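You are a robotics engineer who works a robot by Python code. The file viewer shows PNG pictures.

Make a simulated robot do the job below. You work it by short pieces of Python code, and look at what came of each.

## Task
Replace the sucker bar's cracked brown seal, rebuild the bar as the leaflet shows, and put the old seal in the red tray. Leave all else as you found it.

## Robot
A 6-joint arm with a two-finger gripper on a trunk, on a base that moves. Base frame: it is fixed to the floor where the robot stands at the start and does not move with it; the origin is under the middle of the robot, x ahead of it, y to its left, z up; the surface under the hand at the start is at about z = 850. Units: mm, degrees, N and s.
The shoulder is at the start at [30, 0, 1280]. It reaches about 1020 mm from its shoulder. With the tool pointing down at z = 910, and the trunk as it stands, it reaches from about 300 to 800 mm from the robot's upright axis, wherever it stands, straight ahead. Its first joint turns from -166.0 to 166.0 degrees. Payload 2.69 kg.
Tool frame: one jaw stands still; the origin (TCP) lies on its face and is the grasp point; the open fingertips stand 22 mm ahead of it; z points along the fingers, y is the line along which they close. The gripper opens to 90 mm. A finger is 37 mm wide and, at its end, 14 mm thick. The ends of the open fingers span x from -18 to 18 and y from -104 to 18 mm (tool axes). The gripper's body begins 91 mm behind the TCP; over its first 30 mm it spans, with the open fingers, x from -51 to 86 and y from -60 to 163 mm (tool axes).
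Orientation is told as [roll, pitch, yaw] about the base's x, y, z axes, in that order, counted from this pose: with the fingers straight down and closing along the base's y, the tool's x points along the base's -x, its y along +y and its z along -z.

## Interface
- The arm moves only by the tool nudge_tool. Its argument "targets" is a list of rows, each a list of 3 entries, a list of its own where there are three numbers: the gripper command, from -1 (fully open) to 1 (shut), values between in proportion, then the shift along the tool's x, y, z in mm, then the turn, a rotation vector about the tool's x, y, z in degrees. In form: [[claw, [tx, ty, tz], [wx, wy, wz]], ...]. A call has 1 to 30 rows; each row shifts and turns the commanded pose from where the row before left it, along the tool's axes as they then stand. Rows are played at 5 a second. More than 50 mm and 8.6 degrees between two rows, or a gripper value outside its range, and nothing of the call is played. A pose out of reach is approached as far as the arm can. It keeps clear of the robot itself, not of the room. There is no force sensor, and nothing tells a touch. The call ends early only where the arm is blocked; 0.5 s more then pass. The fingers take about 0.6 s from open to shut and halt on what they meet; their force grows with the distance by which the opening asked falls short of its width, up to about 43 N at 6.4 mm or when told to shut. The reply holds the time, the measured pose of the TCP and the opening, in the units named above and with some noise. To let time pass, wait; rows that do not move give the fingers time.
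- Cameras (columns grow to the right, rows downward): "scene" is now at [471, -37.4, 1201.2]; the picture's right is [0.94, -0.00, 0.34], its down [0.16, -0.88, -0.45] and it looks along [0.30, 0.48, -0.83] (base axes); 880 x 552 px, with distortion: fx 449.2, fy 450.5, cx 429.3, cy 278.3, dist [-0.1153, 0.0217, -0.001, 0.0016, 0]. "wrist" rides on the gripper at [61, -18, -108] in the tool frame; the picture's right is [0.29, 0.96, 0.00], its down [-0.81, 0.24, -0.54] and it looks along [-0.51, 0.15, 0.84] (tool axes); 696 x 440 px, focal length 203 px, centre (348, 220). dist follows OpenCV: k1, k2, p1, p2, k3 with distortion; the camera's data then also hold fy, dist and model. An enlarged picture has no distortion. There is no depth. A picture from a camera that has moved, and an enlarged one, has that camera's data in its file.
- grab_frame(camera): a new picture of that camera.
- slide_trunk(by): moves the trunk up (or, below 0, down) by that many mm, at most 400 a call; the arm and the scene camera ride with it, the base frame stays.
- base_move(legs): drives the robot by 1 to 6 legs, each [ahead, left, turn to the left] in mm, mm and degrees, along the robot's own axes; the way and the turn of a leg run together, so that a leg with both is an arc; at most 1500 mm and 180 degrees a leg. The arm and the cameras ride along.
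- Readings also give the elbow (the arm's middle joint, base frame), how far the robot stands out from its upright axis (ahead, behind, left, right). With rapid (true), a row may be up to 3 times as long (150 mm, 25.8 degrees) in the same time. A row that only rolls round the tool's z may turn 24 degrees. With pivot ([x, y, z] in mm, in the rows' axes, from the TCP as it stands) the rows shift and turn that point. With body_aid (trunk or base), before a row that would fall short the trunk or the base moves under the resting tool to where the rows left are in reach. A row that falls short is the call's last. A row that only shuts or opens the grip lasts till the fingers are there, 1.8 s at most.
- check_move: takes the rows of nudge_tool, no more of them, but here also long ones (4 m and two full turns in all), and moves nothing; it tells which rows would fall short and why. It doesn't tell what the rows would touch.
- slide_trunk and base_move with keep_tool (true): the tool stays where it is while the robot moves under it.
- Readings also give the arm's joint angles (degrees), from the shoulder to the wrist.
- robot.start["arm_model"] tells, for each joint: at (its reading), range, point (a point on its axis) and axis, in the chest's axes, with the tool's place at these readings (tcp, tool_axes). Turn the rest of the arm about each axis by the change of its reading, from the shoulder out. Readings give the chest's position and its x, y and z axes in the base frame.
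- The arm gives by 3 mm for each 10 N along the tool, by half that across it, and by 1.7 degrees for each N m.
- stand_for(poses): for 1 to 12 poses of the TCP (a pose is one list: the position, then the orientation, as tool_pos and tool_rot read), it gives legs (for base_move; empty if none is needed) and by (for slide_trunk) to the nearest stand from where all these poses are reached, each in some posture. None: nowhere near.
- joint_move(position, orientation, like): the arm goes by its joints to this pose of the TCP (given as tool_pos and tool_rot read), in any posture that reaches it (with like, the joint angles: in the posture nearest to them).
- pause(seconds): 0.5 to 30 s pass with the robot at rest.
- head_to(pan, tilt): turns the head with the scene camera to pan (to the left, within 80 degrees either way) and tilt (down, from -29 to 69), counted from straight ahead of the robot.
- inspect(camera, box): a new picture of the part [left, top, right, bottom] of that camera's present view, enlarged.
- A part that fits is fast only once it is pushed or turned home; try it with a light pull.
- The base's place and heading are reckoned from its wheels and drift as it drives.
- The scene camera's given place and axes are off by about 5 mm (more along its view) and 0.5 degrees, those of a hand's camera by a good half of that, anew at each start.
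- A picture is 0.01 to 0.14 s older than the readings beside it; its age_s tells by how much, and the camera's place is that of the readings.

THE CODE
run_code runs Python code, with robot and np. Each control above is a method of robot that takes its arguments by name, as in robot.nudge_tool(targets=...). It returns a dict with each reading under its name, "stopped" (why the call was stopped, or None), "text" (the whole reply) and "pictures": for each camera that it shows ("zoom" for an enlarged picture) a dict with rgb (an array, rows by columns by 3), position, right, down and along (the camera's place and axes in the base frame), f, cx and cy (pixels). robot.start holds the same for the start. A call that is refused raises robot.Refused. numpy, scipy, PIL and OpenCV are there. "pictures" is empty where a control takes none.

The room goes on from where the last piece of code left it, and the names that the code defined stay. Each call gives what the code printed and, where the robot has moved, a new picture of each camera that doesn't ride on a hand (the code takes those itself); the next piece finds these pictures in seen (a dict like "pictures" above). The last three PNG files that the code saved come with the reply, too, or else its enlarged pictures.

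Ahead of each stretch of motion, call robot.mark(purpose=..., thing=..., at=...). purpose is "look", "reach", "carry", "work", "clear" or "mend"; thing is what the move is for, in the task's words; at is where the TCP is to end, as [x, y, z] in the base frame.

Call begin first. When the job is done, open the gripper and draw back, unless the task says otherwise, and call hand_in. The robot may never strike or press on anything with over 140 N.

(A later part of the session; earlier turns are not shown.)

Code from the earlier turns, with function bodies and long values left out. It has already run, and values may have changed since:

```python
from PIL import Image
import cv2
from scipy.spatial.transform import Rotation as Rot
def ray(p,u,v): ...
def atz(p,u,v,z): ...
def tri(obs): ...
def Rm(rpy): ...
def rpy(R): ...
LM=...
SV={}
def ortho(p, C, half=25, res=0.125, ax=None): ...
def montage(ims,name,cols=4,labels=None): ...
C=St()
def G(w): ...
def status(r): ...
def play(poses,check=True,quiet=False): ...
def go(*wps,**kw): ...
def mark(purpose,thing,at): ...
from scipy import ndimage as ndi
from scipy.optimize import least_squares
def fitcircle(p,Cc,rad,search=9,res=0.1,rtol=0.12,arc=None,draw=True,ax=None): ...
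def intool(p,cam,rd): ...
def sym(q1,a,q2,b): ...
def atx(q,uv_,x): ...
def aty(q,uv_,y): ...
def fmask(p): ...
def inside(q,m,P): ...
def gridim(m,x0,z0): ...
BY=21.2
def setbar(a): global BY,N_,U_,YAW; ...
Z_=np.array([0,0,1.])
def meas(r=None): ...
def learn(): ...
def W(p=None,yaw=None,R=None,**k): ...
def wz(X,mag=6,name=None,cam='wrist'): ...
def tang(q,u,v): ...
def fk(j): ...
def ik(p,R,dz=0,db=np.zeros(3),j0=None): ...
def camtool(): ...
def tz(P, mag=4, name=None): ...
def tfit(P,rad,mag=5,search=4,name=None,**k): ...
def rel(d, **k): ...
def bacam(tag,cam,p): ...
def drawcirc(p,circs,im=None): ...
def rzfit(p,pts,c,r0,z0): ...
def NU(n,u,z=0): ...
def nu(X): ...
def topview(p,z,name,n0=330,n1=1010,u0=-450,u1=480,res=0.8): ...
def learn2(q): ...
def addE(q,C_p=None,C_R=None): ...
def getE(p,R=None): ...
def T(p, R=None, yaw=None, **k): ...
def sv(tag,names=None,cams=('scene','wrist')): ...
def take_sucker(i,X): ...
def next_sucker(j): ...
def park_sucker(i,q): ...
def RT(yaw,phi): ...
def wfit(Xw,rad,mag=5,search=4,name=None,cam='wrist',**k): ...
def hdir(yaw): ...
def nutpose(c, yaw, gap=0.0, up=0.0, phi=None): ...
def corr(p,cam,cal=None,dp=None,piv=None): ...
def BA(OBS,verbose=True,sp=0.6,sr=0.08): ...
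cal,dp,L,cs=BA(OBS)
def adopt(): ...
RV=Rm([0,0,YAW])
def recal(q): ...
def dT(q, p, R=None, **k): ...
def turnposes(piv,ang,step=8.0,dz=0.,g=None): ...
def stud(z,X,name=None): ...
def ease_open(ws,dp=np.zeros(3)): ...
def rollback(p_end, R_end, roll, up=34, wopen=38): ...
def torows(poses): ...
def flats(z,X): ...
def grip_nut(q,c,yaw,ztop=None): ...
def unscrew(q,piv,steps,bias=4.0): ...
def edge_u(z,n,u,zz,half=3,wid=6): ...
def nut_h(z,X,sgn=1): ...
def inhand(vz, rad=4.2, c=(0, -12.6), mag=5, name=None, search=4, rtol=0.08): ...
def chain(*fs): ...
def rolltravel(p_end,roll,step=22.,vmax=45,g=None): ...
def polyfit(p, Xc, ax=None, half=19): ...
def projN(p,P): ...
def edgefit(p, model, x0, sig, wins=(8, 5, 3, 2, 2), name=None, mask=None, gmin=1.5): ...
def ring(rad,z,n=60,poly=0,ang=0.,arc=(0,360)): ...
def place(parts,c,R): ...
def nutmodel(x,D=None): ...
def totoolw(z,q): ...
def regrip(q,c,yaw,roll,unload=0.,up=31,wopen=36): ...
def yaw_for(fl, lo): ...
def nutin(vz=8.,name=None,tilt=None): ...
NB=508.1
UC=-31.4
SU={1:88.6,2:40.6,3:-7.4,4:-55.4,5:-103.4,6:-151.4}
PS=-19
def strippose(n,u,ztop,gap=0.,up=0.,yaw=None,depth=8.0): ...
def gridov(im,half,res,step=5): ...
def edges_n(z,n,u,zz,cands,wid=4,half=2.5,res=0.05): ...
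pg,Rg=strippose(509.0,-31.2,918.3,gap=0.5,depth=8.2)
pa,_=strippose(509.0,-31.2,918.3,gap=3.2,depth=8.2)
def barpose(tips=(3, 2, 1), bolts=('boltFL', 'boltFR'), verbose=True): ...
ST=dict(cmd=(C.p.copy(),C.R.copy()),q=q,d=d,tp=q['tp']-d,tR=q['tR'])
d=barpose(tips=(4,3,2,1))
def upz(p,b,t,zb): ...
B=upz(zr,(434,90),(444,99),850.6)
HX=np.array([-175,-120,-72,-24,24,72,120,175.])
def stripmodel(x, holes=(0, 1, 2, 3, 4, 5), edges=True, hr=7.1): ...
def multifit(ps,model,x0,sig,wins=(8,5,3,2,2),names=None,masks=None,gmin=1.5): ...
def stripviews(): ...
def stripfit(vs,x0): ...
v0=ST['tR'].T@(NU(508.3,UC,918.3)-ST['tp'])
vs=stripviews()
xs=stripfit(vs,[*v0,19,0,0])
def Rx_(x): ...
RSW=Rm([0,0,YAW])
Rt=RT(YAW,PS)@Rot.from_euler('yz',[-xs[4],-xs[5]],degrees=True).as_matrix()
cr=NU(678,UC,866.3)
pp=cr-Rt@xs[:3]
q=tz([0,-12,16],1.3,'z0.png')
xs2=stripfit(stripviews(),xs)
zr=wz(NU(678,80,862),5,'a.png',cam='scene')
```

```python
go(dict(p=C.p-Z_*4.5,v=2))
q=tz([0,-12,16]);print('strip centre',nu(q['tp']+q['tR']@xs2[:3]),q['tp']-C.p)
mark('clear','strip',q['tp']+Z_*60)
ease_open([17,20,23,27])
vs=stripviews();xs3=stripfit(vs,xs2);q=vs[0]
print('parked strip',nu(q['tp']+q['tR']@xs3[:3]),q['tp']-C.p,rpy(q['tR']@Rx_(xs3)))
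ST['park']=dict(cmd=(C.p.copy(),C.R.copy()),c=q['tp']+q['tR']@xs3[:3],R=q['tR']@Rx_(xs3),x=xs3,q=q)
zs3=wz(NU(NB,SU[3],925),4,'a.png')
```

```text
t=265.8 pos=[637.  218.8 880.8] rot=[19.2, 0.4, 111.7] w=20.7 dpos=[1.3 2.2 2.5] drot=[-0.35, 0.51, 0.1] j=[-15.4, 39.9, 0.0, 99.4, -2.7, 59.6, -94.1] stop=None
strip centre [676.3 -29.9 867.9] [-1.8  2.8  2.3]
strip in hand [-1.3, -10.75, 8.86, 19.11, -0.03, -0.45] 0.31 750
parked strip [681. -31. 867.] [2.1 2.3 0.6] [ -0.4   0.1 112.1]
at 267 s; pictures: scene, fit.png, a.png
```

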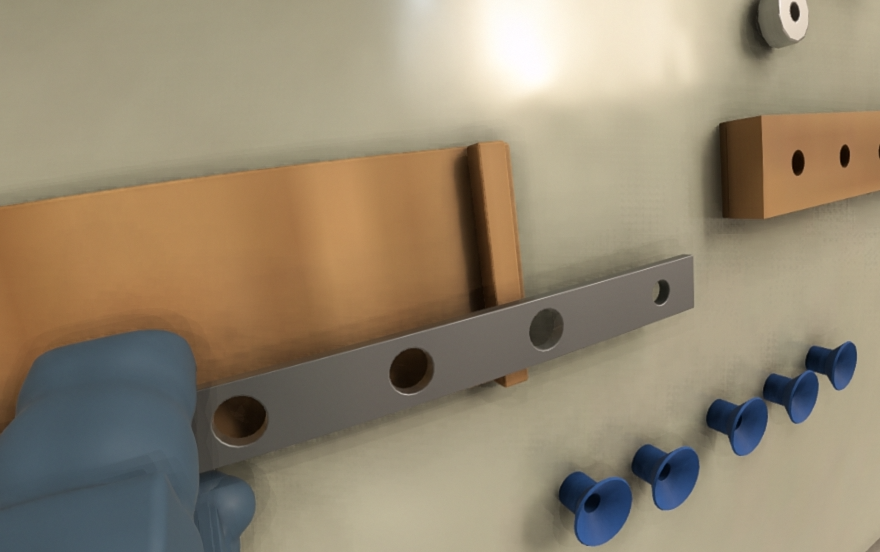

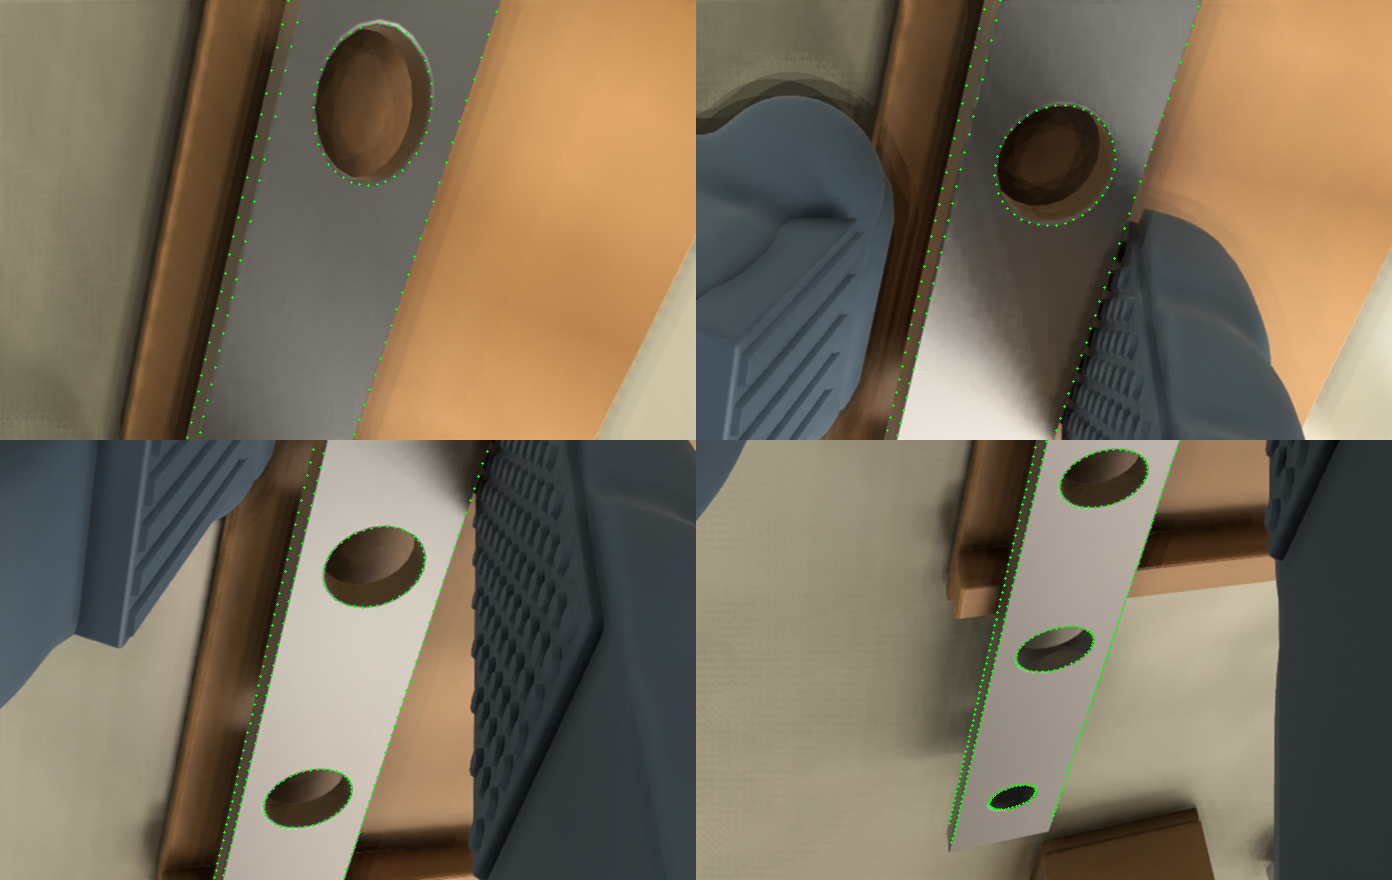

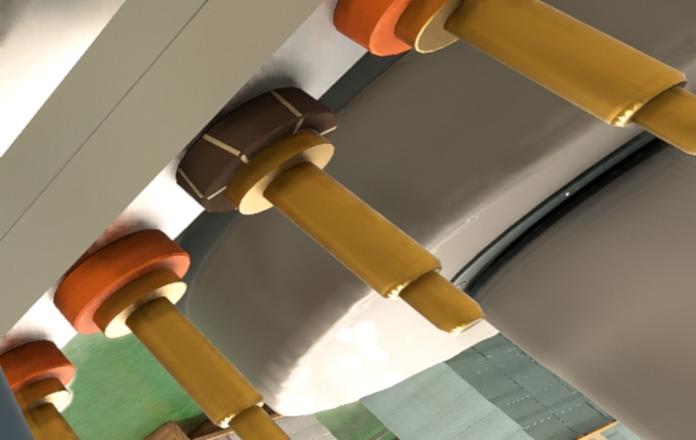

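```python
def stempose(c,gap=0.,up=0.):
    # c: centre of the stem's tip
    return c-N_*(5.8+gap)+Z_*(up-10.2)
c3=NU(NB,SU[3],948.4);ph=stempose(c3,gap=6,up=20)
mark('reach','stem',stempose(c3))
go(dict(p=C.p-N_*3.5+Z_*4,v=8,b=2),dict(p=C.p-N_*8+Z_*35,b=15),T(NU(600,-18,1000),R=RT(YAW,-7),b=45),T(ph+Z_*34,R=RV,w=26,b=20),T(ph,R=RV,v=15))
X,rr,sc,q,o,z=wfit(c3,1.9,mag=6,search=5,rtol=.1,res=.05,name='z0.png');print(nu(X),rr,sc,nu(q['tp']-ph));addE(q)
d=barpose()
```

```text
t=269.6 pos=[464.3 175.9 957.4] rot=[0.2, 0.2, 111.7] w=25.9 dpos=[-0.2  1.  -0.4] drot=[-0.23, 0.29, 0.08] j=[-15.0, 3.8, 0.0, 141.6, -0.4, 34.7, -96.0] stop=None
[508.6  -6.8 948.4] 1.9257355404398933 2.8284271247461907 [0.3 0.2 0.6]
landmark offset [0.6 0.3 0.5] 3
at 270 s; pictures: scene, z0.png
```

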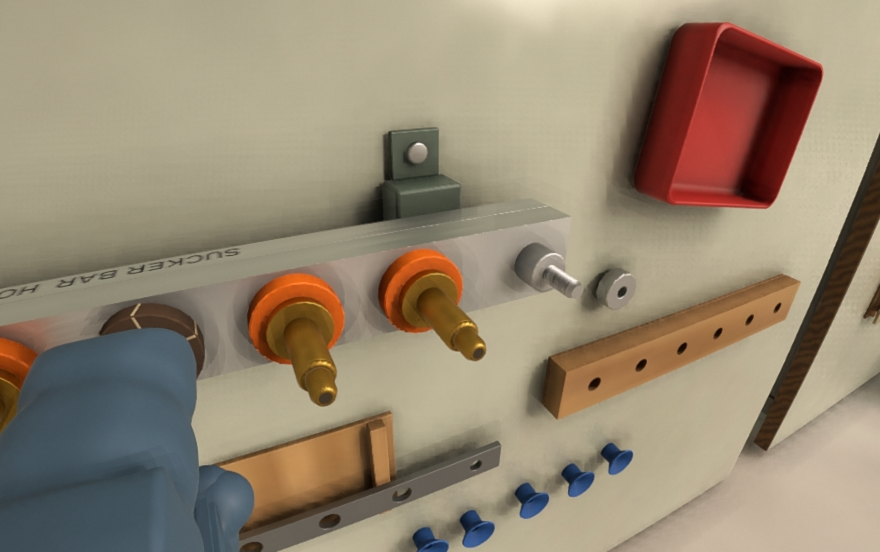

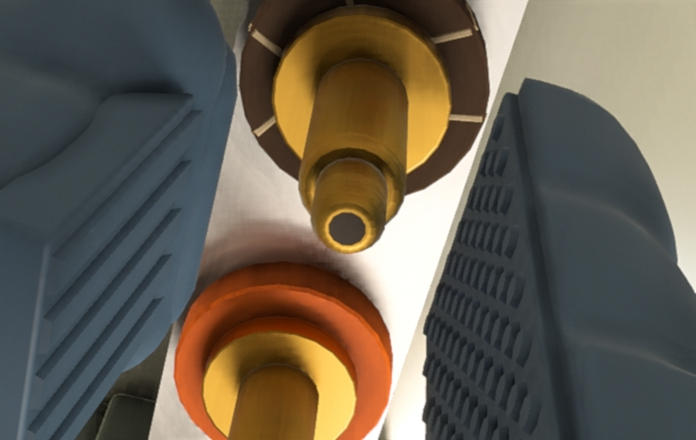

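```python
SD=[1.9,11.0,34.2,5.8]
def stemmodel(x,D=None):
    D=SD if D is None else D
    R=Rot.from_rotvec([x[3],x[4],0],degrees=True).as_matrix()
    cam=R.T@(camtool()[0]-x[:3]);a=np.arctan2(cam[1],cam[0]);b=np.arccos(D[3]/np.hypot(cam[0],cam[1]))
    zs_=np.arange(12,D[2]-1,1.);parts=[ring(D[0],0,24),ring(D[1],D[2],70,arc=(np.degrees(a)-140,np.degrees(a)+140))]
    for s in(-1,1): parts.append((np.c_[D[3]*np.cos(a+s*b)+0*zs_,D[3]*np.sin(a+s*b)+0*zs_,zs_],np.c_[0*zs_,0*zs_,1+0*zs_]))
    return place(parts,x[:3],R)
v=q['tR'].T@(X-q['tp']);qs=tz(v+[0,0,22],5)
x,e,n=edgefit(qs,lambda y:stemmodel(y[:5],list(y[5:])),[*v,0,0]+SD,[1,1,.01,.3,.3,.2,.7,1.5,.4],wins=(7,5,3,2,2),name='fit.png',mask=ndi.binary_dilation(fmask(qs),iterations=4));print(np.round(x,2).tolist(),e,n)
SD=list(x[5:])
c3=X.copy()
pg=stempose(c3,gap=0.2);pa=stempose(c3,gap=3.2)
mark('reach','stem',pg)
go(dT(q,pa,RV,w=20,v=10,b=2),dT(q,pg,w=17,v=3))
def stemfit(x0,name='fit.png',sig=(2,2,2,3,3),wins=(9,7,5,3,2,2)):
    qs=tz(np.array(x0[:3])+[0,0,22],5)
    x,e,n=edgefit(qs,stemmodel,x0,sig,wins=wins,name=name,mask=ndi.binary_dilation(fmask(qs),iterations=4));print('stem in hand',np.round(x,2).tolist(),round(e,2),n);return x,qs
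Xt,rr,sc,q,o=tfit([0,-6,-10.2],1.9,mag=6,search=3,rtol=.1,res=.05);print(Xt,rr,sc)
xst,q=stemfit([*Xt,0,0],'fit2.png')
```

```text
Traceback (most recent call last):
  File "code86", line 11, in <module>
    x,e,n=edgefit(qs,lambda y:stemmodel(y[:5],list(y[5:])),[*v,0,0]+SD,[1,1,.01,.3,.3,.2,.7,1.5,.4],wins=(7,5,3,2,2),name='fit.png',mask=ndi.binary_dilation(fmask(qs),iterations=4));print(np.round(x,2).tolist(),e,n)
          ~~~~~~~^^^^^^^^^^^^^^^^^^^^^^^^^^^^^^^^^^^^^^^^^^^^^^^^^^^^^^^^^^^^^^^^^^^^^^^^^^^^^^^^^^^^^^^^^^^^^^^^^^^^^^^^^^^^^^^^^^^^^^^^^^^^^^^^^^^^^^^^^^^^^^^^^^^^^^^^^^^^^^^^^^^^
  File "code70", line 16, in edgefit
    sol=least_squares(f,x,loss='cauchy',f_scale=0.8);x=sol.x
  File "code70", line 15, in <lambda>
    f=lambda y:np.r_[wt*((projN(p,model(y)[0])-e)*n).sum(1)/1.5,(y-x0)/sig]
                          ~~~~~~~~~~~~~~~~~~~~^~
ValueError: operands could not be broadcast together with shapes (160,2) (138,2)
at 270 s; pictures: 979_zoom.png
```

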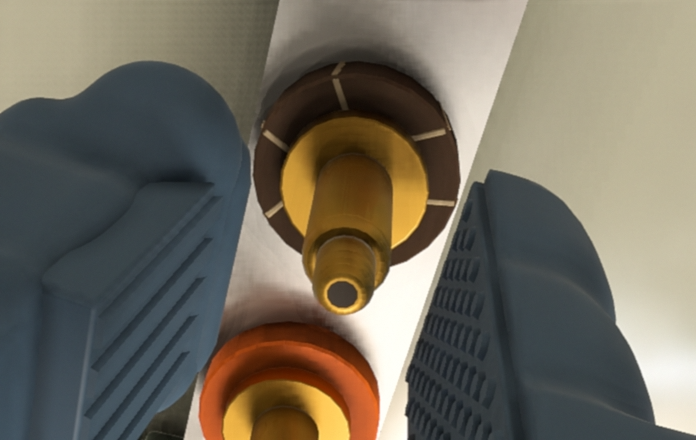

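```python
def stemmodel(x,D=None):
    D=SD if D is None else D
    R=Rot.from_rotvec([x[3],x[4],0],degrees=True).as_matrix()
    cam=R.T@(camtool()[0]-x[:3]);a=np.arctan2(cam[1],cam[0]);b=np.arccos(D[3]/np.hypot(cam[0],cam[1]))
    zs_=np.arange(12,33,1.);parts=[ring(D[0],0,24),ring(D[1],D[2],70,arc=(np.degrees(a)-140,np.degrees(a)+140))]
    for s in(-1,1): parts.append((np.c_[D[3]*np.cos(a+s*b)+0*zs_,D[3]*np.sin(a+s*b)+0*zs_,zs_],np.c_[0*zs_,0*zs_,1+0*zs_]))
    return place(parts,x[:3],R)
x,e,n=edgefit(qs,lambda y:stemmodel(y[:5],list(y[5:])),[*v,0,0]+SD,[1,1,.01,.3,.3,.2,.7,1.5,.4],wins=(7,5,3,2,2),name='fit.png',mask=ndi.binary_dilation(fmask(qs),iterations=4));print(np.round(x,2).tolist(),e,n)
assert e<1
SD=list(x[5:])
c3=X.copy()
pg=stempose(c3,gap=0.2);pa=stempose(c3,gap=3.2)
mark('reach','stem',pg)
go(dT(q,pa,RV,w=20,v=10,b=2),dT(q,pg,w=17,v=3))
def stemfit(x0,name='fit.png',sig=(2,2,2,3,3),wins=(9,7,5,3,2,2)):
    qs=tz(np.array(x0[:3])+[0,0,22],5)
    x,e,n=edgefit(qs,stemmodel,x0,sig,wins=wins,name=name,mask=ndi.binary_dilation(fmask(qs),iterations=4));print('stem in hand',np.round(x,2).tolist(),round(e,2),n);return x,qs
Xt,rr,sc,q,o=tfit([0,-6,-10.2],1.9,mag=6,search=3,rtol=.1,res=.05);print(Xt,rr,sc)
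xst,q=stemfit([*Xt,0,0],'fit2.png')
```

```text
[-0.46, -12.1, 10.29, 0.16, -0.05, 1.91, 11.38, 35.39, 6.01] 0.25398106988789304 136
t=271.3 pos=[468.7 179.5 936.6] rot=[-0.1, -0.3, 111.7] w=16.8 dpos=[-1.2  2.  -0.7] drot=[0.07, 0.39, 0.07] j=[-14.7, 7.3, 0.0, 141.9, 0.5, 30.7, -97.1] stop=None
[ -0.5  -6.3 -10.2] 1.922159073404603 2.8284271247461907
stem in hand [-0.28, -6.36, -10.6, -0.13, 0.47] 0.24 86
at 271 s; pictures: scene, fit.png, fit2.png
```

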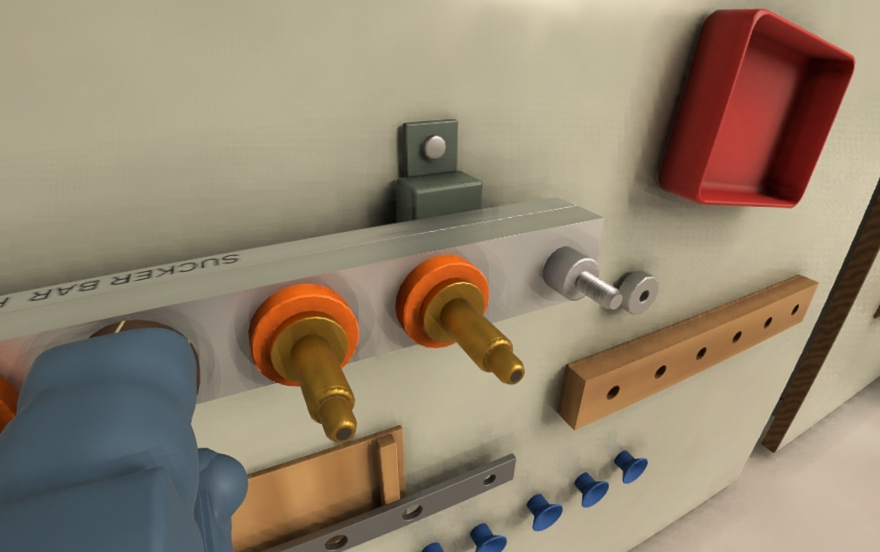

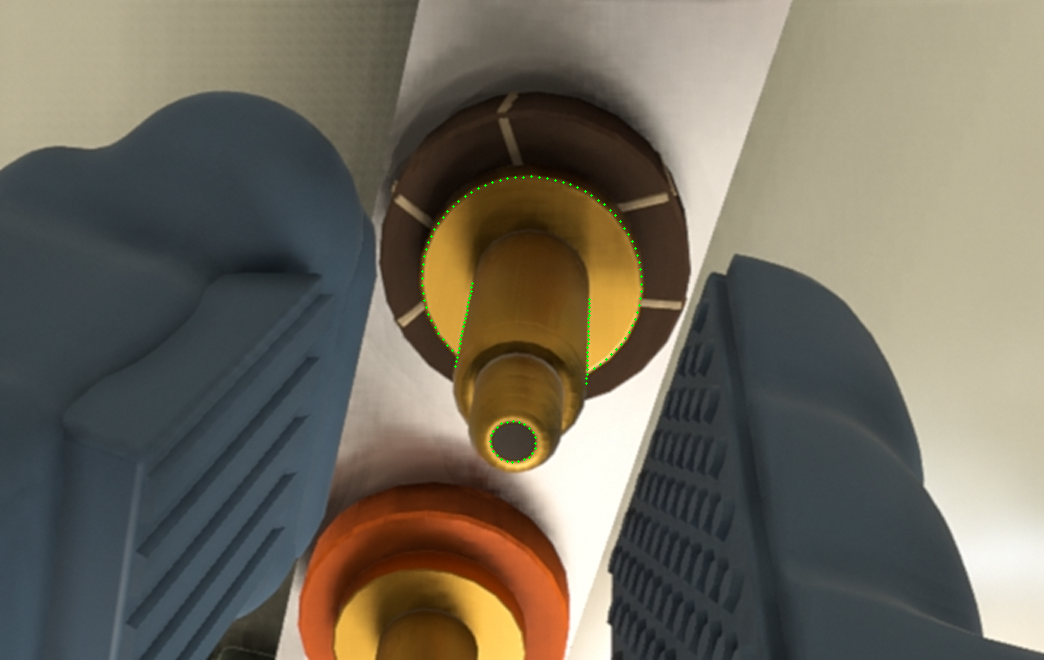

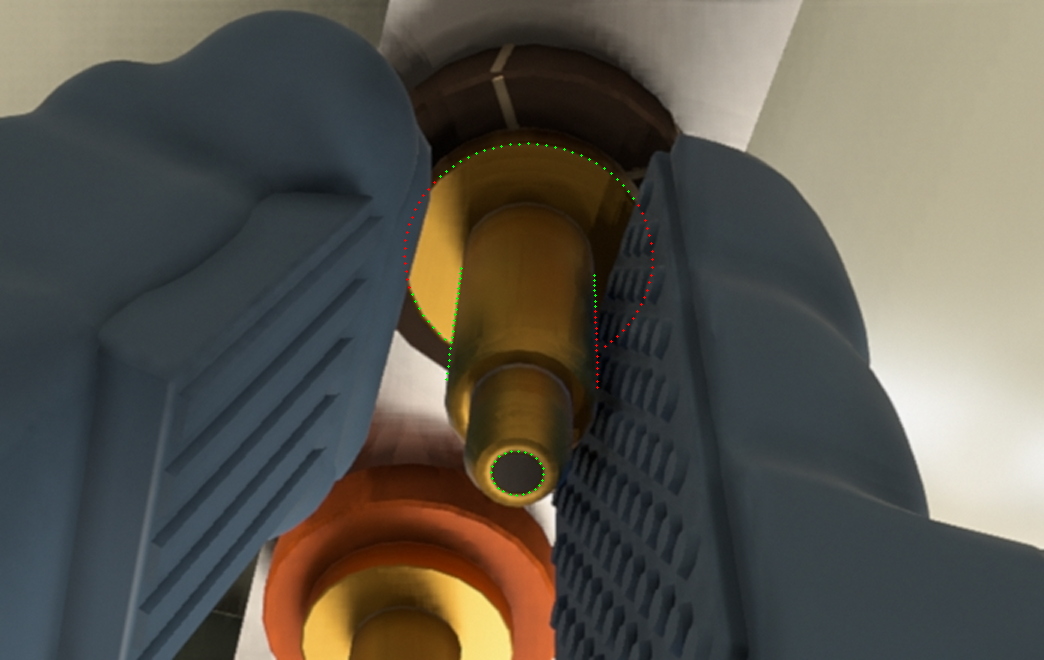

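```python
sh=N_*1.0
play([(C.p+sh,C.R,G(13)),(C.p+sh,C.R,G(9)),(C.p+sh,C.R,1.0),(C.p+sh,C.R,1.0)],check=False)
xst,q=stemfit([xst[0],-5,xst[2],0,0],'fit2.png')
SM=dict(cmd=(C.p.copy(),C.R.copy()),q=q,x=xst)
mark('work','stem',q['tp']+Z_*32)
go(dict(p=C.p+Z_*32,v=6))
xst,q=stemfit(xst,'fit.png');addE(q)
z=wz(NU(NB,SU[3],915),5,'a.png')
```

```text
t=272.9 pos=[469.7 178.1 937.5] rot=[-0.2, -0.3, 111.7] w=10.2 dpos=[-1.1  0.2  0.2] drot=[0.1, 0.3, 0.07] j=[-14.6, 7.4, 0.0, 141.7, 0.6, 30.8, -97.2] stop=None
stem in hand [-0.49, -4.88, -10.66, 0.9, 0.52] 0.21 42
t=274.5 pos=[471.3 178.6 969.4] rot=[-0.2, -0.3, 111.5] w=10.2 dpos=[0.5 0.7 0.1] drot=[0.1, 0.3, -0.13] j=[-14.7, 2.9, 0.0, 139.9, 0.5, 36.9, -97.0] stop=None
stem in hand [-0.48, -4.89, -10.68, 0.81, 0.47] 0.21 43
at 275 s; pictures: scene, fit2.png, fit.png, a.png
```

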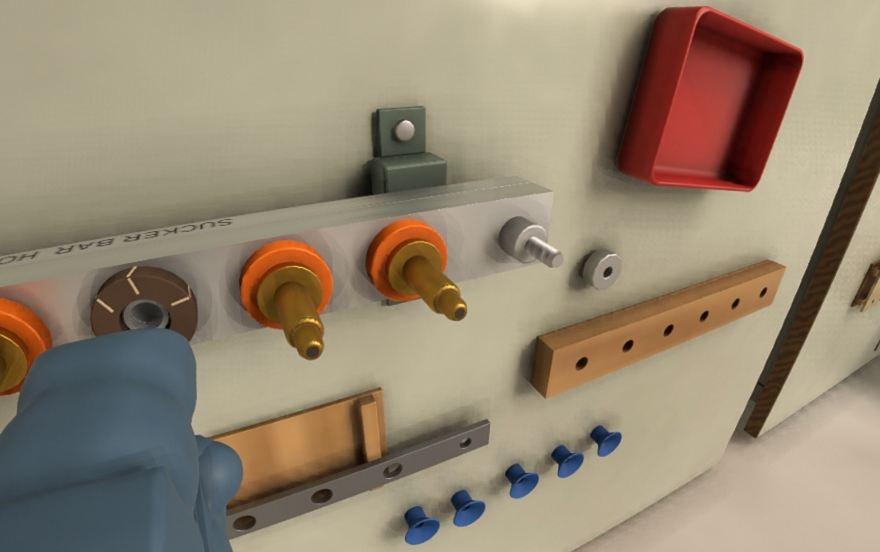

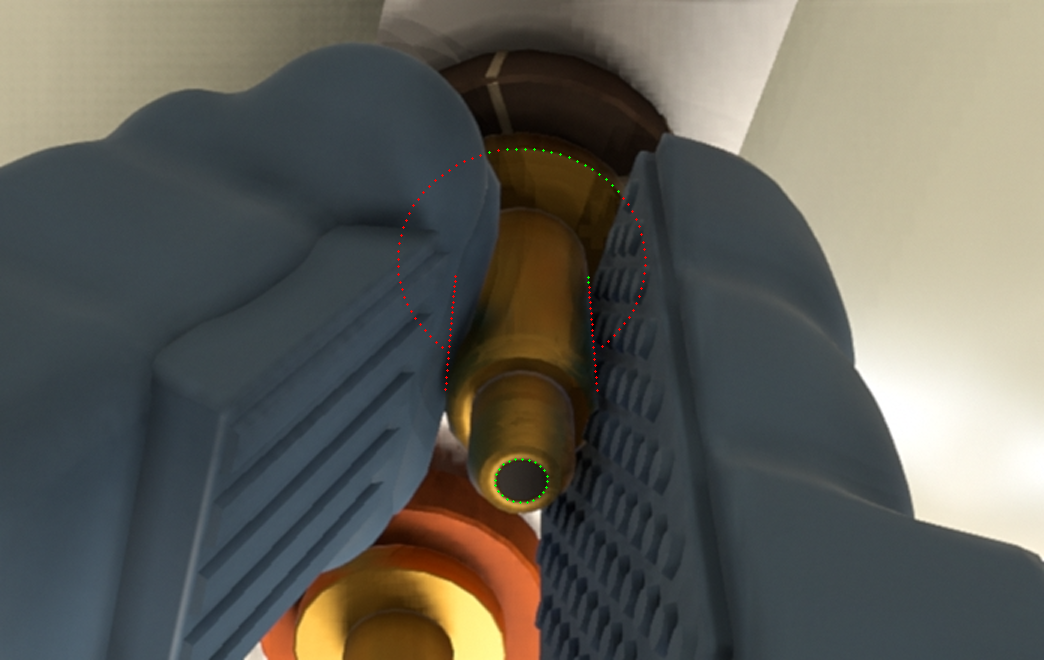

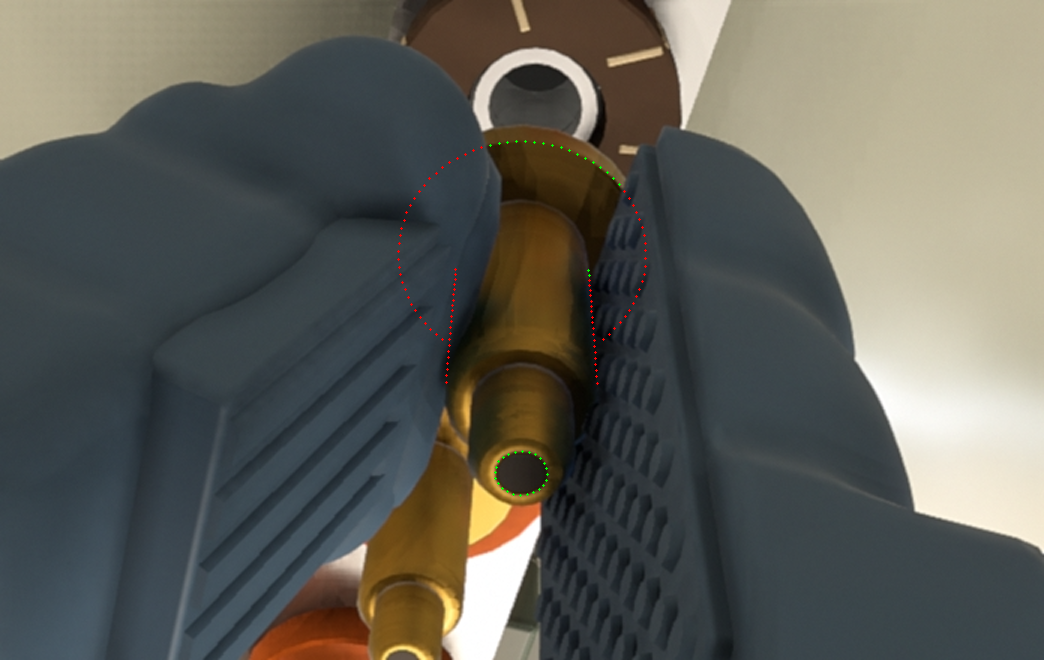

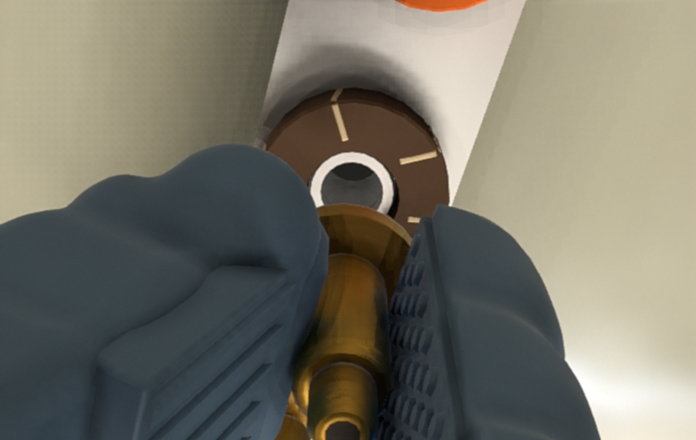

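```python
zc_=wz(NU(NB,SU[3],908),6,'a.png',cam='scene')
for zt in(907,909):
    for rad in(5.4,7.0):
        Xc,rr,o,sc=fitcircle(z,NU(NB,SU[3],zt),rad,search=3,rtol=.1,arc=(BY+180,BY+360));print(zt,nu(Xc),round(rr,2),round(sc,2))
Xs,rr,o,sc=fitcircle(z,NU(NB,SU[3],909.3),16,search=3,rtol=.04,arc=(BY+200,BY+350));print('seal',nu(Xs),rr,sc)
def stempt(x,d):
    return x[:3]+Rot.from_rotvec([x[3],x[4],0],degrees=True).as_matrix()@[0,0,d]
vf=stempt(xst,39.2)   # flange's underside in the hand
H1=LM['hole1'].copy()
pp=H1-RV@vf
mark('carry','stem',pp)
go(dict(p=C.p+N_*55+Z_*10+U_*5,v=25,b=30),T(pp+Z_*62-U_*30-N_*15,R=RV,b=35),T(pp+Z_*35,v=15))
X,rr,sc,q,o,z=wfit(H1,5.85,mag=5,search=5,name='z0.png',rtol=.05);print(nu(X),rr,sc,'off',nu(X-q['tp']-q['tR']@vf));addE(q)
X2,rr,sc,_,o2,z2=wfit(H1+U_*48,5.85,mag=5,search=5,name='z1.png',rtol=.05);print(nu(X2),rr,sc)
```

```text
907 [508.6  -9.1 907. ] 5.25 2.83
907 [508.6  -9.1 907. ] 7.0 2.83
909 [508.8  -9.8 909. ] 5.19 2.83
909 [508.8  -9.8 909. ] 6.92 2.83
seal [509.1 -11.4 909.3] 15.668727625735286 2.4299312861572533
t=277.2 pos=[500.5 457.  932.4] rot=[0.0, 0.1, 111.5] w=10.2 dpos=[-1.   3.1 -1.1] drot=[-0.15, 0.15, -0.16] j=[-46.6, 26.2, 0.0, 112.3, 0.0, 41.3, -64.7] stop=None
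[640.4 239.2 870.5] 5.936668971170751 2.1858732679972914 off [ -0.5  -1.7 -33.6]
[640.8 287.9 870.5] 5.563900706947568 1.2431787211605128
at 277 s; pictures: scene, a.png, z0.png, z1.png
```

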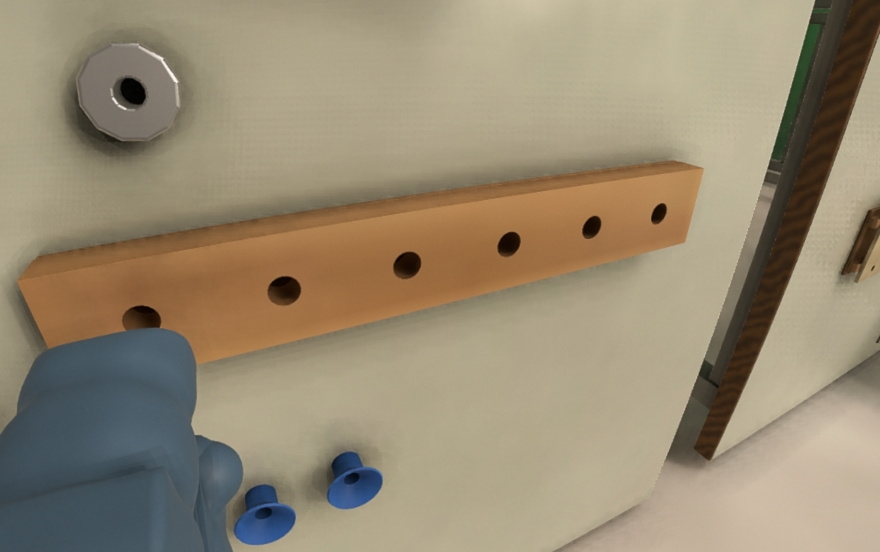

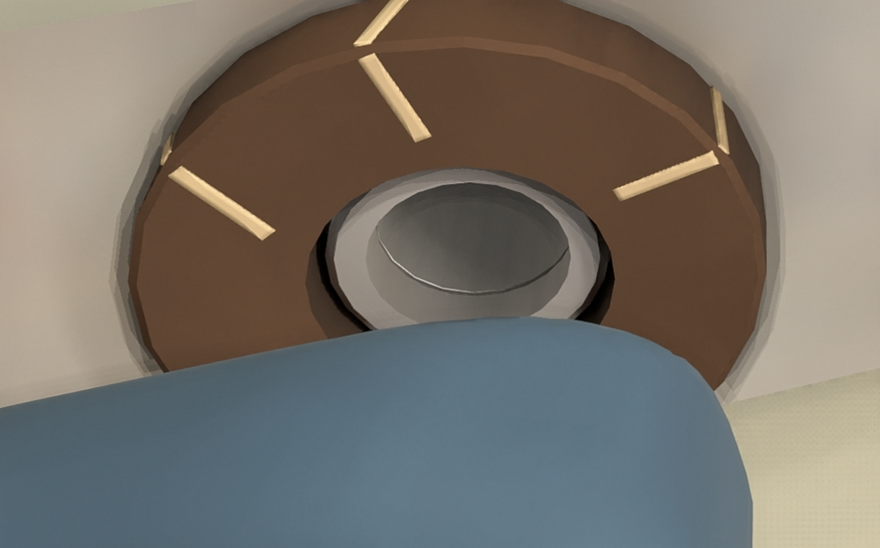

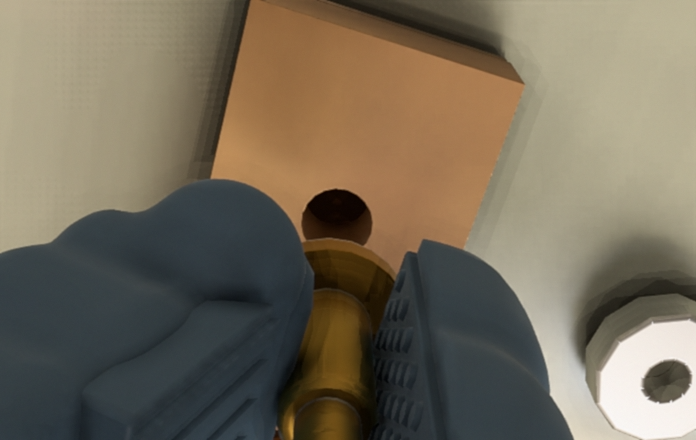

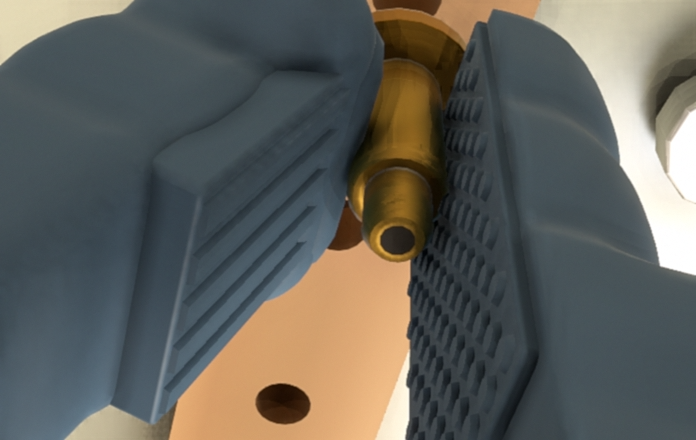

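```python
def edge_along(z,P,a,b,half=3,wid=5,res=0.05):
    im=ortho(z,P,(half,wid),res,ax=(a,b)).astype(float).mean(0)
    g=np.linalg.norm(ndi.gaussian_filter1d(im,2,order=1,axis=0),axis=1);k=g[4:-4].argmax()+4
    return -half+k*res
def blockref(Xh,dn=22.,du=-24.):
    z=wz(Xh-U_*15,3.5)
    return np.array([(edge_along(z,Xh+N_*dn-U_*18,N_,U_,4,3)+edge_along(z,Xh-N_*dn-U_*18,N_,U_,4,3))/2,edge_along(z,Xh+U_*du,U_,N_,2.6,6)]),z
b0,zb=blockref(X);print(b0)
Image.fromarray(gridov(ortho(zb,X-U_*12,(28,20),.1,ax=(N_,U_)),(28,20),.1)).save('m1.png')
Hh=X.copy()
mark('carry','stem',Hh-RV@vf)
go(dT(q,Hh-q['tR']@vf+Z_*17,v=8))
b1,zb=blockref(Hh);q=tz([0,-5,25],4,'z0.png')
Hn=Hh+N_*(b1-b0)[0]+U_*(b1-b0)[1];off=Hn-q['tp']-q['tR']@vf;print(b1-b0,'off',nu(off))
```

```text
[0.1 1.4]
t=278.3 pos=[501.3 454.6 915.8] rot=[0.0, 0.1, 111.6] w=10.2 dpos=[-0.4  2.4 -1.1] drot=[-0.15, 0.15, -0.06] j=[-46.4, 27.7, 0.0, 113.1, 0.1, 39.0, -64.9] stop=None
[-0.7  0.2] off [  0.2   0.8 -16.7]
at 278 s; pictures: scene, m1.png, z0.png
```

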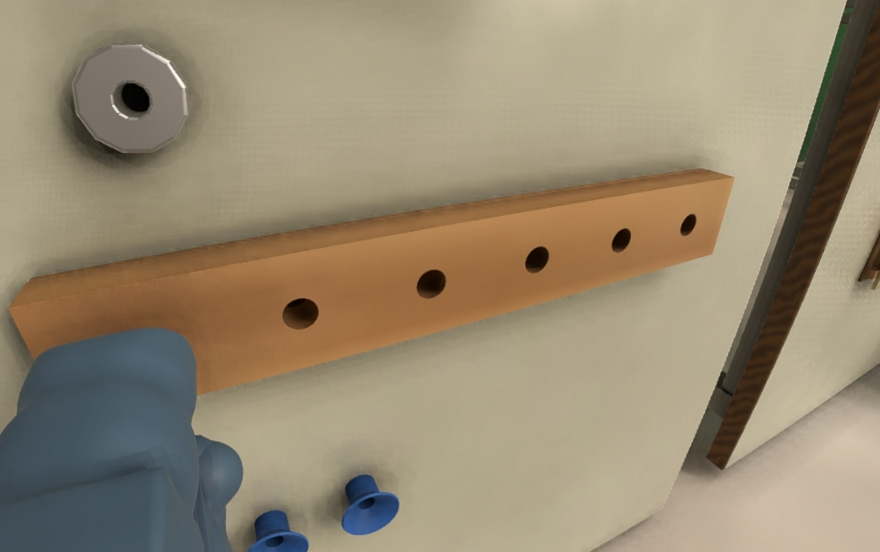

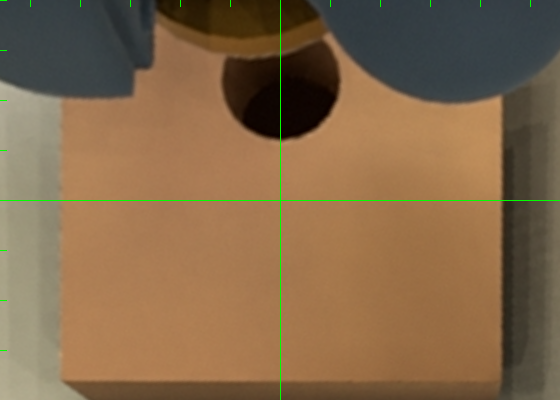

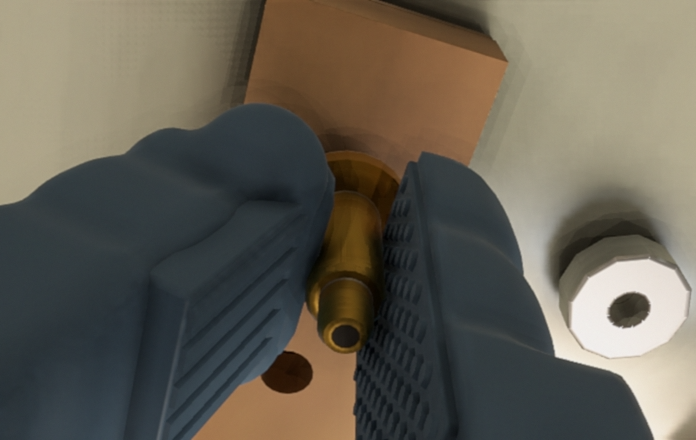

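```python
b1,zb=blockref(Hh,du=-30.1);Hn=Hh+N_*(b1[0]-0.05)+U_*b1[1];off=Hn-q['tp']-q['tR']@vf;print(b1,'off',nu(off))
lat=off*[1,1,0]
r=go(dict(p=C.p+lat-Z_*1,v=3,b=.5),dict(p=C.p+lat-Z_*9,v=3))
q=tz([0,-5,25],4,'z0.png');print('flange above block',(q['tp']+q['tR']@vf)[2]-870.5,q['tp']-C.p)
if (q['tp'][2]+r['tool_pos'][2])/2-C.p[2]<1.2:
    r=go(dict(p=C.p-Z_*((q['tp']+q['tR']@vf)[2]-870.5+0.6),v=4))
    xst2,q=stemfit(xst);print('flange above block',(q['tp']+q['tR']@vf)[2]-870.5,q['tp']-C.p)
```

```text
[-0.6  0.5] off [  0.2   1.  -16.7]
t=279.6 pos=[500.8 454.6 907.2] rot=[0.1, 0.1, 111.6] w=10.2 dpos=[-0.7  1.4 -0.7] drot=[-0.19, 0.24, -0.06] j=[-46.4, 28.7, 0.0, 113.2, 0.1, 38.0, -64.9] stop=None
flange above block 7.943515937337224 [ 0.6  1.7 -0.9]
t=280.4 pos=[502.2 454.6 899. ] rot=[0.1, 0.0, 111.6] w=10.2 dpos=[ 0.7  1.4 -0.4] drot=[-0.09, 0.28, -0.06] j=[-46.2, 29.5, 0.0, 113.4, 0.2, 37.0, -65.2] stop=None
stem in hand [-0.53, -4.89, -10.58, 0.71, 0.54] 0.23 65
flange above block 1.2631899223666778 [0.5 2.7 0.9]
at 280 s; pictures: scene, z0.png, fit.png
```

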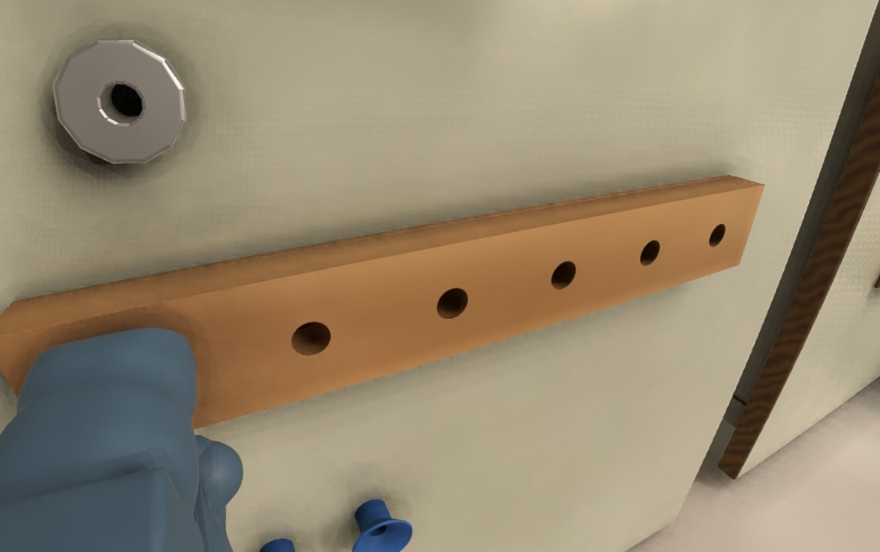

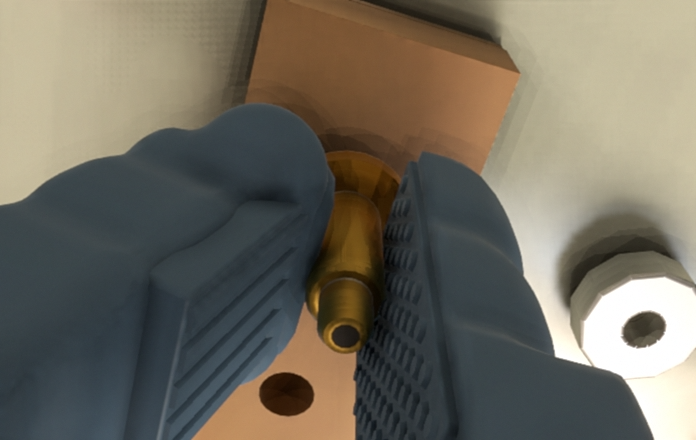

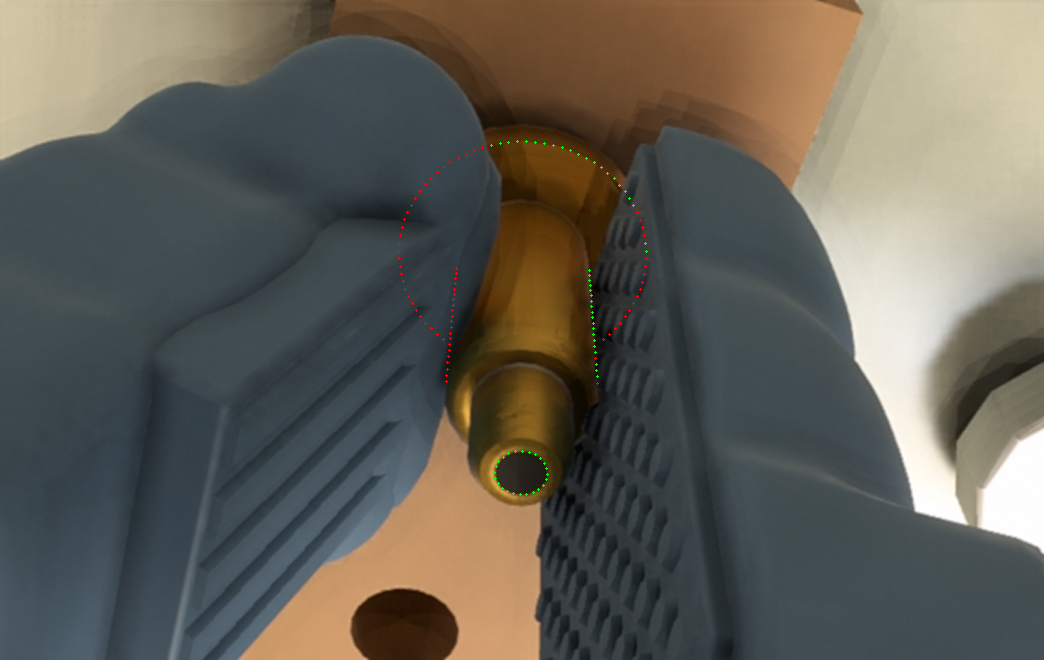

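```python
mark('clear','stem',q['tp']+Z_*60)
play([(C.p-Z_*0.5,C.R,G(w)) for w in(7,10,14,20)],check=False)
xs_,q=stemfit([xst[0],-6.2,xst[2],0,0]);SM['park']=dict(cmd=(C.p.copy(),C.R.copy()),tip=q['tp']+q['tR']@xs_[:3],x=xs_);print(nu(SM['park']['tip']))
PR=-12
def sealpose(c,yaw,gap=0.,up=0.,depth=7.4,phi=None):
    # c: centre of the seal's top face; depth: fixed tip below that face
    phi=PR if phi is None else phi;R=RT(yaw,phi)
    return c+(16+gap)*hdir(yaw)+Z_*(up-0.6)-R@[0,0,22-(depth-0.6)/np.cos(np.radians(phi))],R
cs_=NU(NB,SU[3],909.3);ph,Rh=sealpose(cs_,YAW,gap=4,up=18)
mark('reach','old seal',sealpose(cs_,YAW)[0])
go(dict(p=C.p-N_*3.5+Z_*4,v=8,b=2),dict(p=C.p-N_*6+Z_*48,b=20),T(NU(580,150,1000),R=RT(YAW,-4),w=36,b=45),T(ph+Z_*55+U_*8,R=RT(YAW,-11),w=42,b=22),T(ph,R=Rh,v=18))
X,rr,sc,q,o,z=wfit(NU(NB,SU[3],907),5.25,mag=5,search=4,rtol=.06,name='z0.png');print('collar',nu(X),rr,sc,nu(q['tp']-ph));addE(q)
X2,rr,o2,sc=fitcircle(z,NU(NB,SU[3],909.3),15.6,search=3,rtol=.03);print('seal',nu(X2),rr,sc)
X3,rr,o3,sc=fitcircle(z,X2,7.9,search=1.5,rtol=.05);print('seal hole',nu(X3),rr,sc)
d=barpose(tips=(4,2,1));montage([o,o2,o3],'m1.png',3)
```

```text
t=282.2 pos=[502.9 454.6 898. ] rot=[-0.1, 0.1, 111.6] w=19.7 dpos=[ 1.4  1.4 -0.9] drot=[-0.11, 0.06, -0.06] j=[-46.4, 29.6, 0.0, 113.4, 0.0, 36.8, -64.9] stop=None
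stem in hand [-0.43, -5.95, -11.26, -0.41, 0.31] 0.24 117
[639.6 238.9 909.7]
t=285.3 pos=[458.8 176.7 940.2] rot=[12.1, -0.1, 111.5] w=41.7 dpos=[-0.4  3.6 -0.7] drot=[0.03, 0.44, -0.13] j=[-15.7, 11.6, 0.0, 135.8, -1.5, 44.5, -94.3] stop=None
collar [508.8  -7.7 907. ] 5.269243314235656 2.8284271247461907 [0.3 1.1 0.1]
seal [508.6  -7.3 909.3] 16.02153072574555 2.3238556058540247
seal hole [508.6  -7.4 909.3] 7.928182592437264 2.7111703475434665
landmark offset [0.7 0.5 0. ] 5
at 285 s; pictures: scene, fit.png, z0.png, m1.png
```

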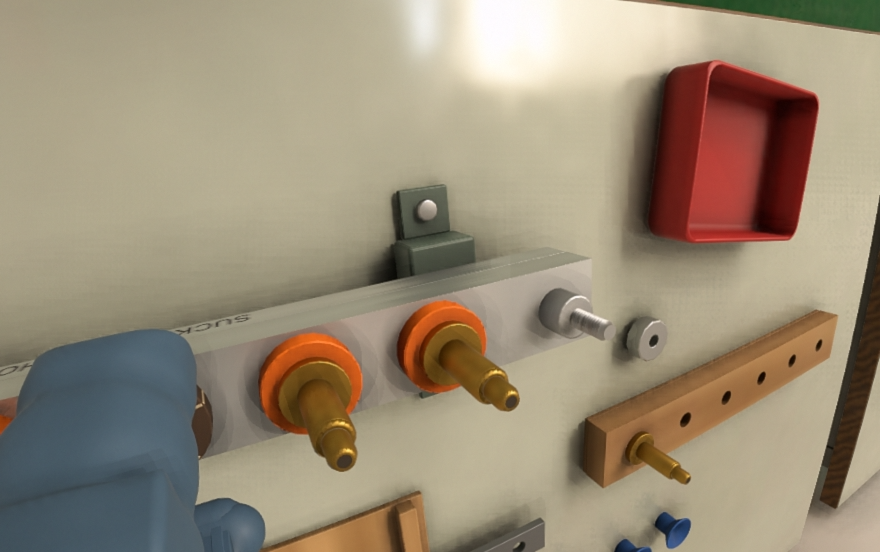

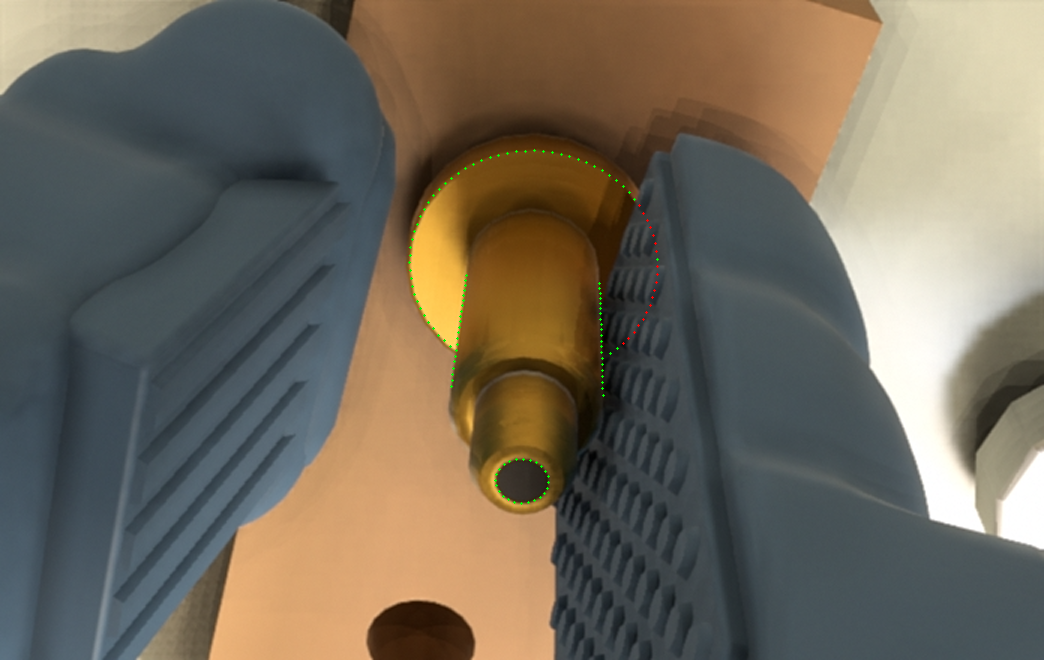

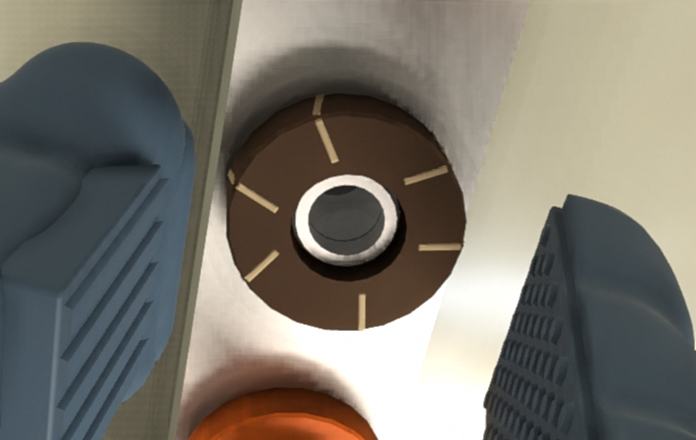

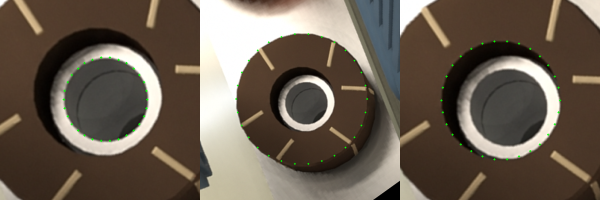

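```python
def sealmodel(x):
    R=Rot.from_rotvec([x[3],x[4],0],degrees=True).as_matrix()
    cam=R.T@(camtool()[0]-x[:3]);a=np.degrees(np.arctan2(cam[1],cam[0]))
    return place([ring(7.93,0,50),ring(16.1,0.6,60,arc=(a+80,a+280)),ring(16.1,7.6,40,arc=(a-65,a+65)),ring(7.93,8,14,arc=(a+140,a+220))],x[:3],R)
def sealfit(x0,name='fit.png',sig=(2,2,2,5,4),wins=(9,7,5,3,2,2)):
    qs=tz(np.array(x0[:3])+[0,0,2],4.6)
    x,e,n=edgefit(qs,sealmodel,x0,sig,wins=wins,name=name,mask=ndi.binary_dilation(fmask(qs),iterations=4));print('seal in hand',np.round(x,2).tolist(),round(e,2),n);return x,qs
cs_=X3.copy()
pg,Rg=sealpose(cs_,YAW,gap=0.3);pa,_=sealpose(cs_,YAW,gap=3.0)
mark('reach','old seal',pg)
go(dT(q,pa+Z_*.5,Rg,w=40,v=10,b=2),dT(q,pg,w=38,v=3))
X,rr,sc,q,o,z=wfit(cs_,7.93,mag=4.6,search=4,rtol=.04,name='z0.png');v=q['tR'].T@(X-q['tp']);want=Rg.T@(cs_-pg);print(v,want,sc)
d=barpose(tips=(4,2,1));print('fixed tip',nu(q['tp']+q['tR']@[0,0,22]-d))
```

```text
t=286.5 pos=[462.2 175.  922.5] rot=[11.8, 0.5, 111.9] w=37.6 dpos=[-1.   1.5 -0.3] drot=[-0.37, 0.13, 0.07] j=[-15.9, 14.3, 0.0, 136.1, -2.5, 41.2, -93.7] stop=None
[ -0.9 -16.2  11.9] [ -0.  -15.8  11.1] 2.6704714206912614
landmark offset [0.2 0.7 0.7] 5
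fixed tip [490.   -8.6 902. ]
at 287 s; pictures: scene, z0.png
```

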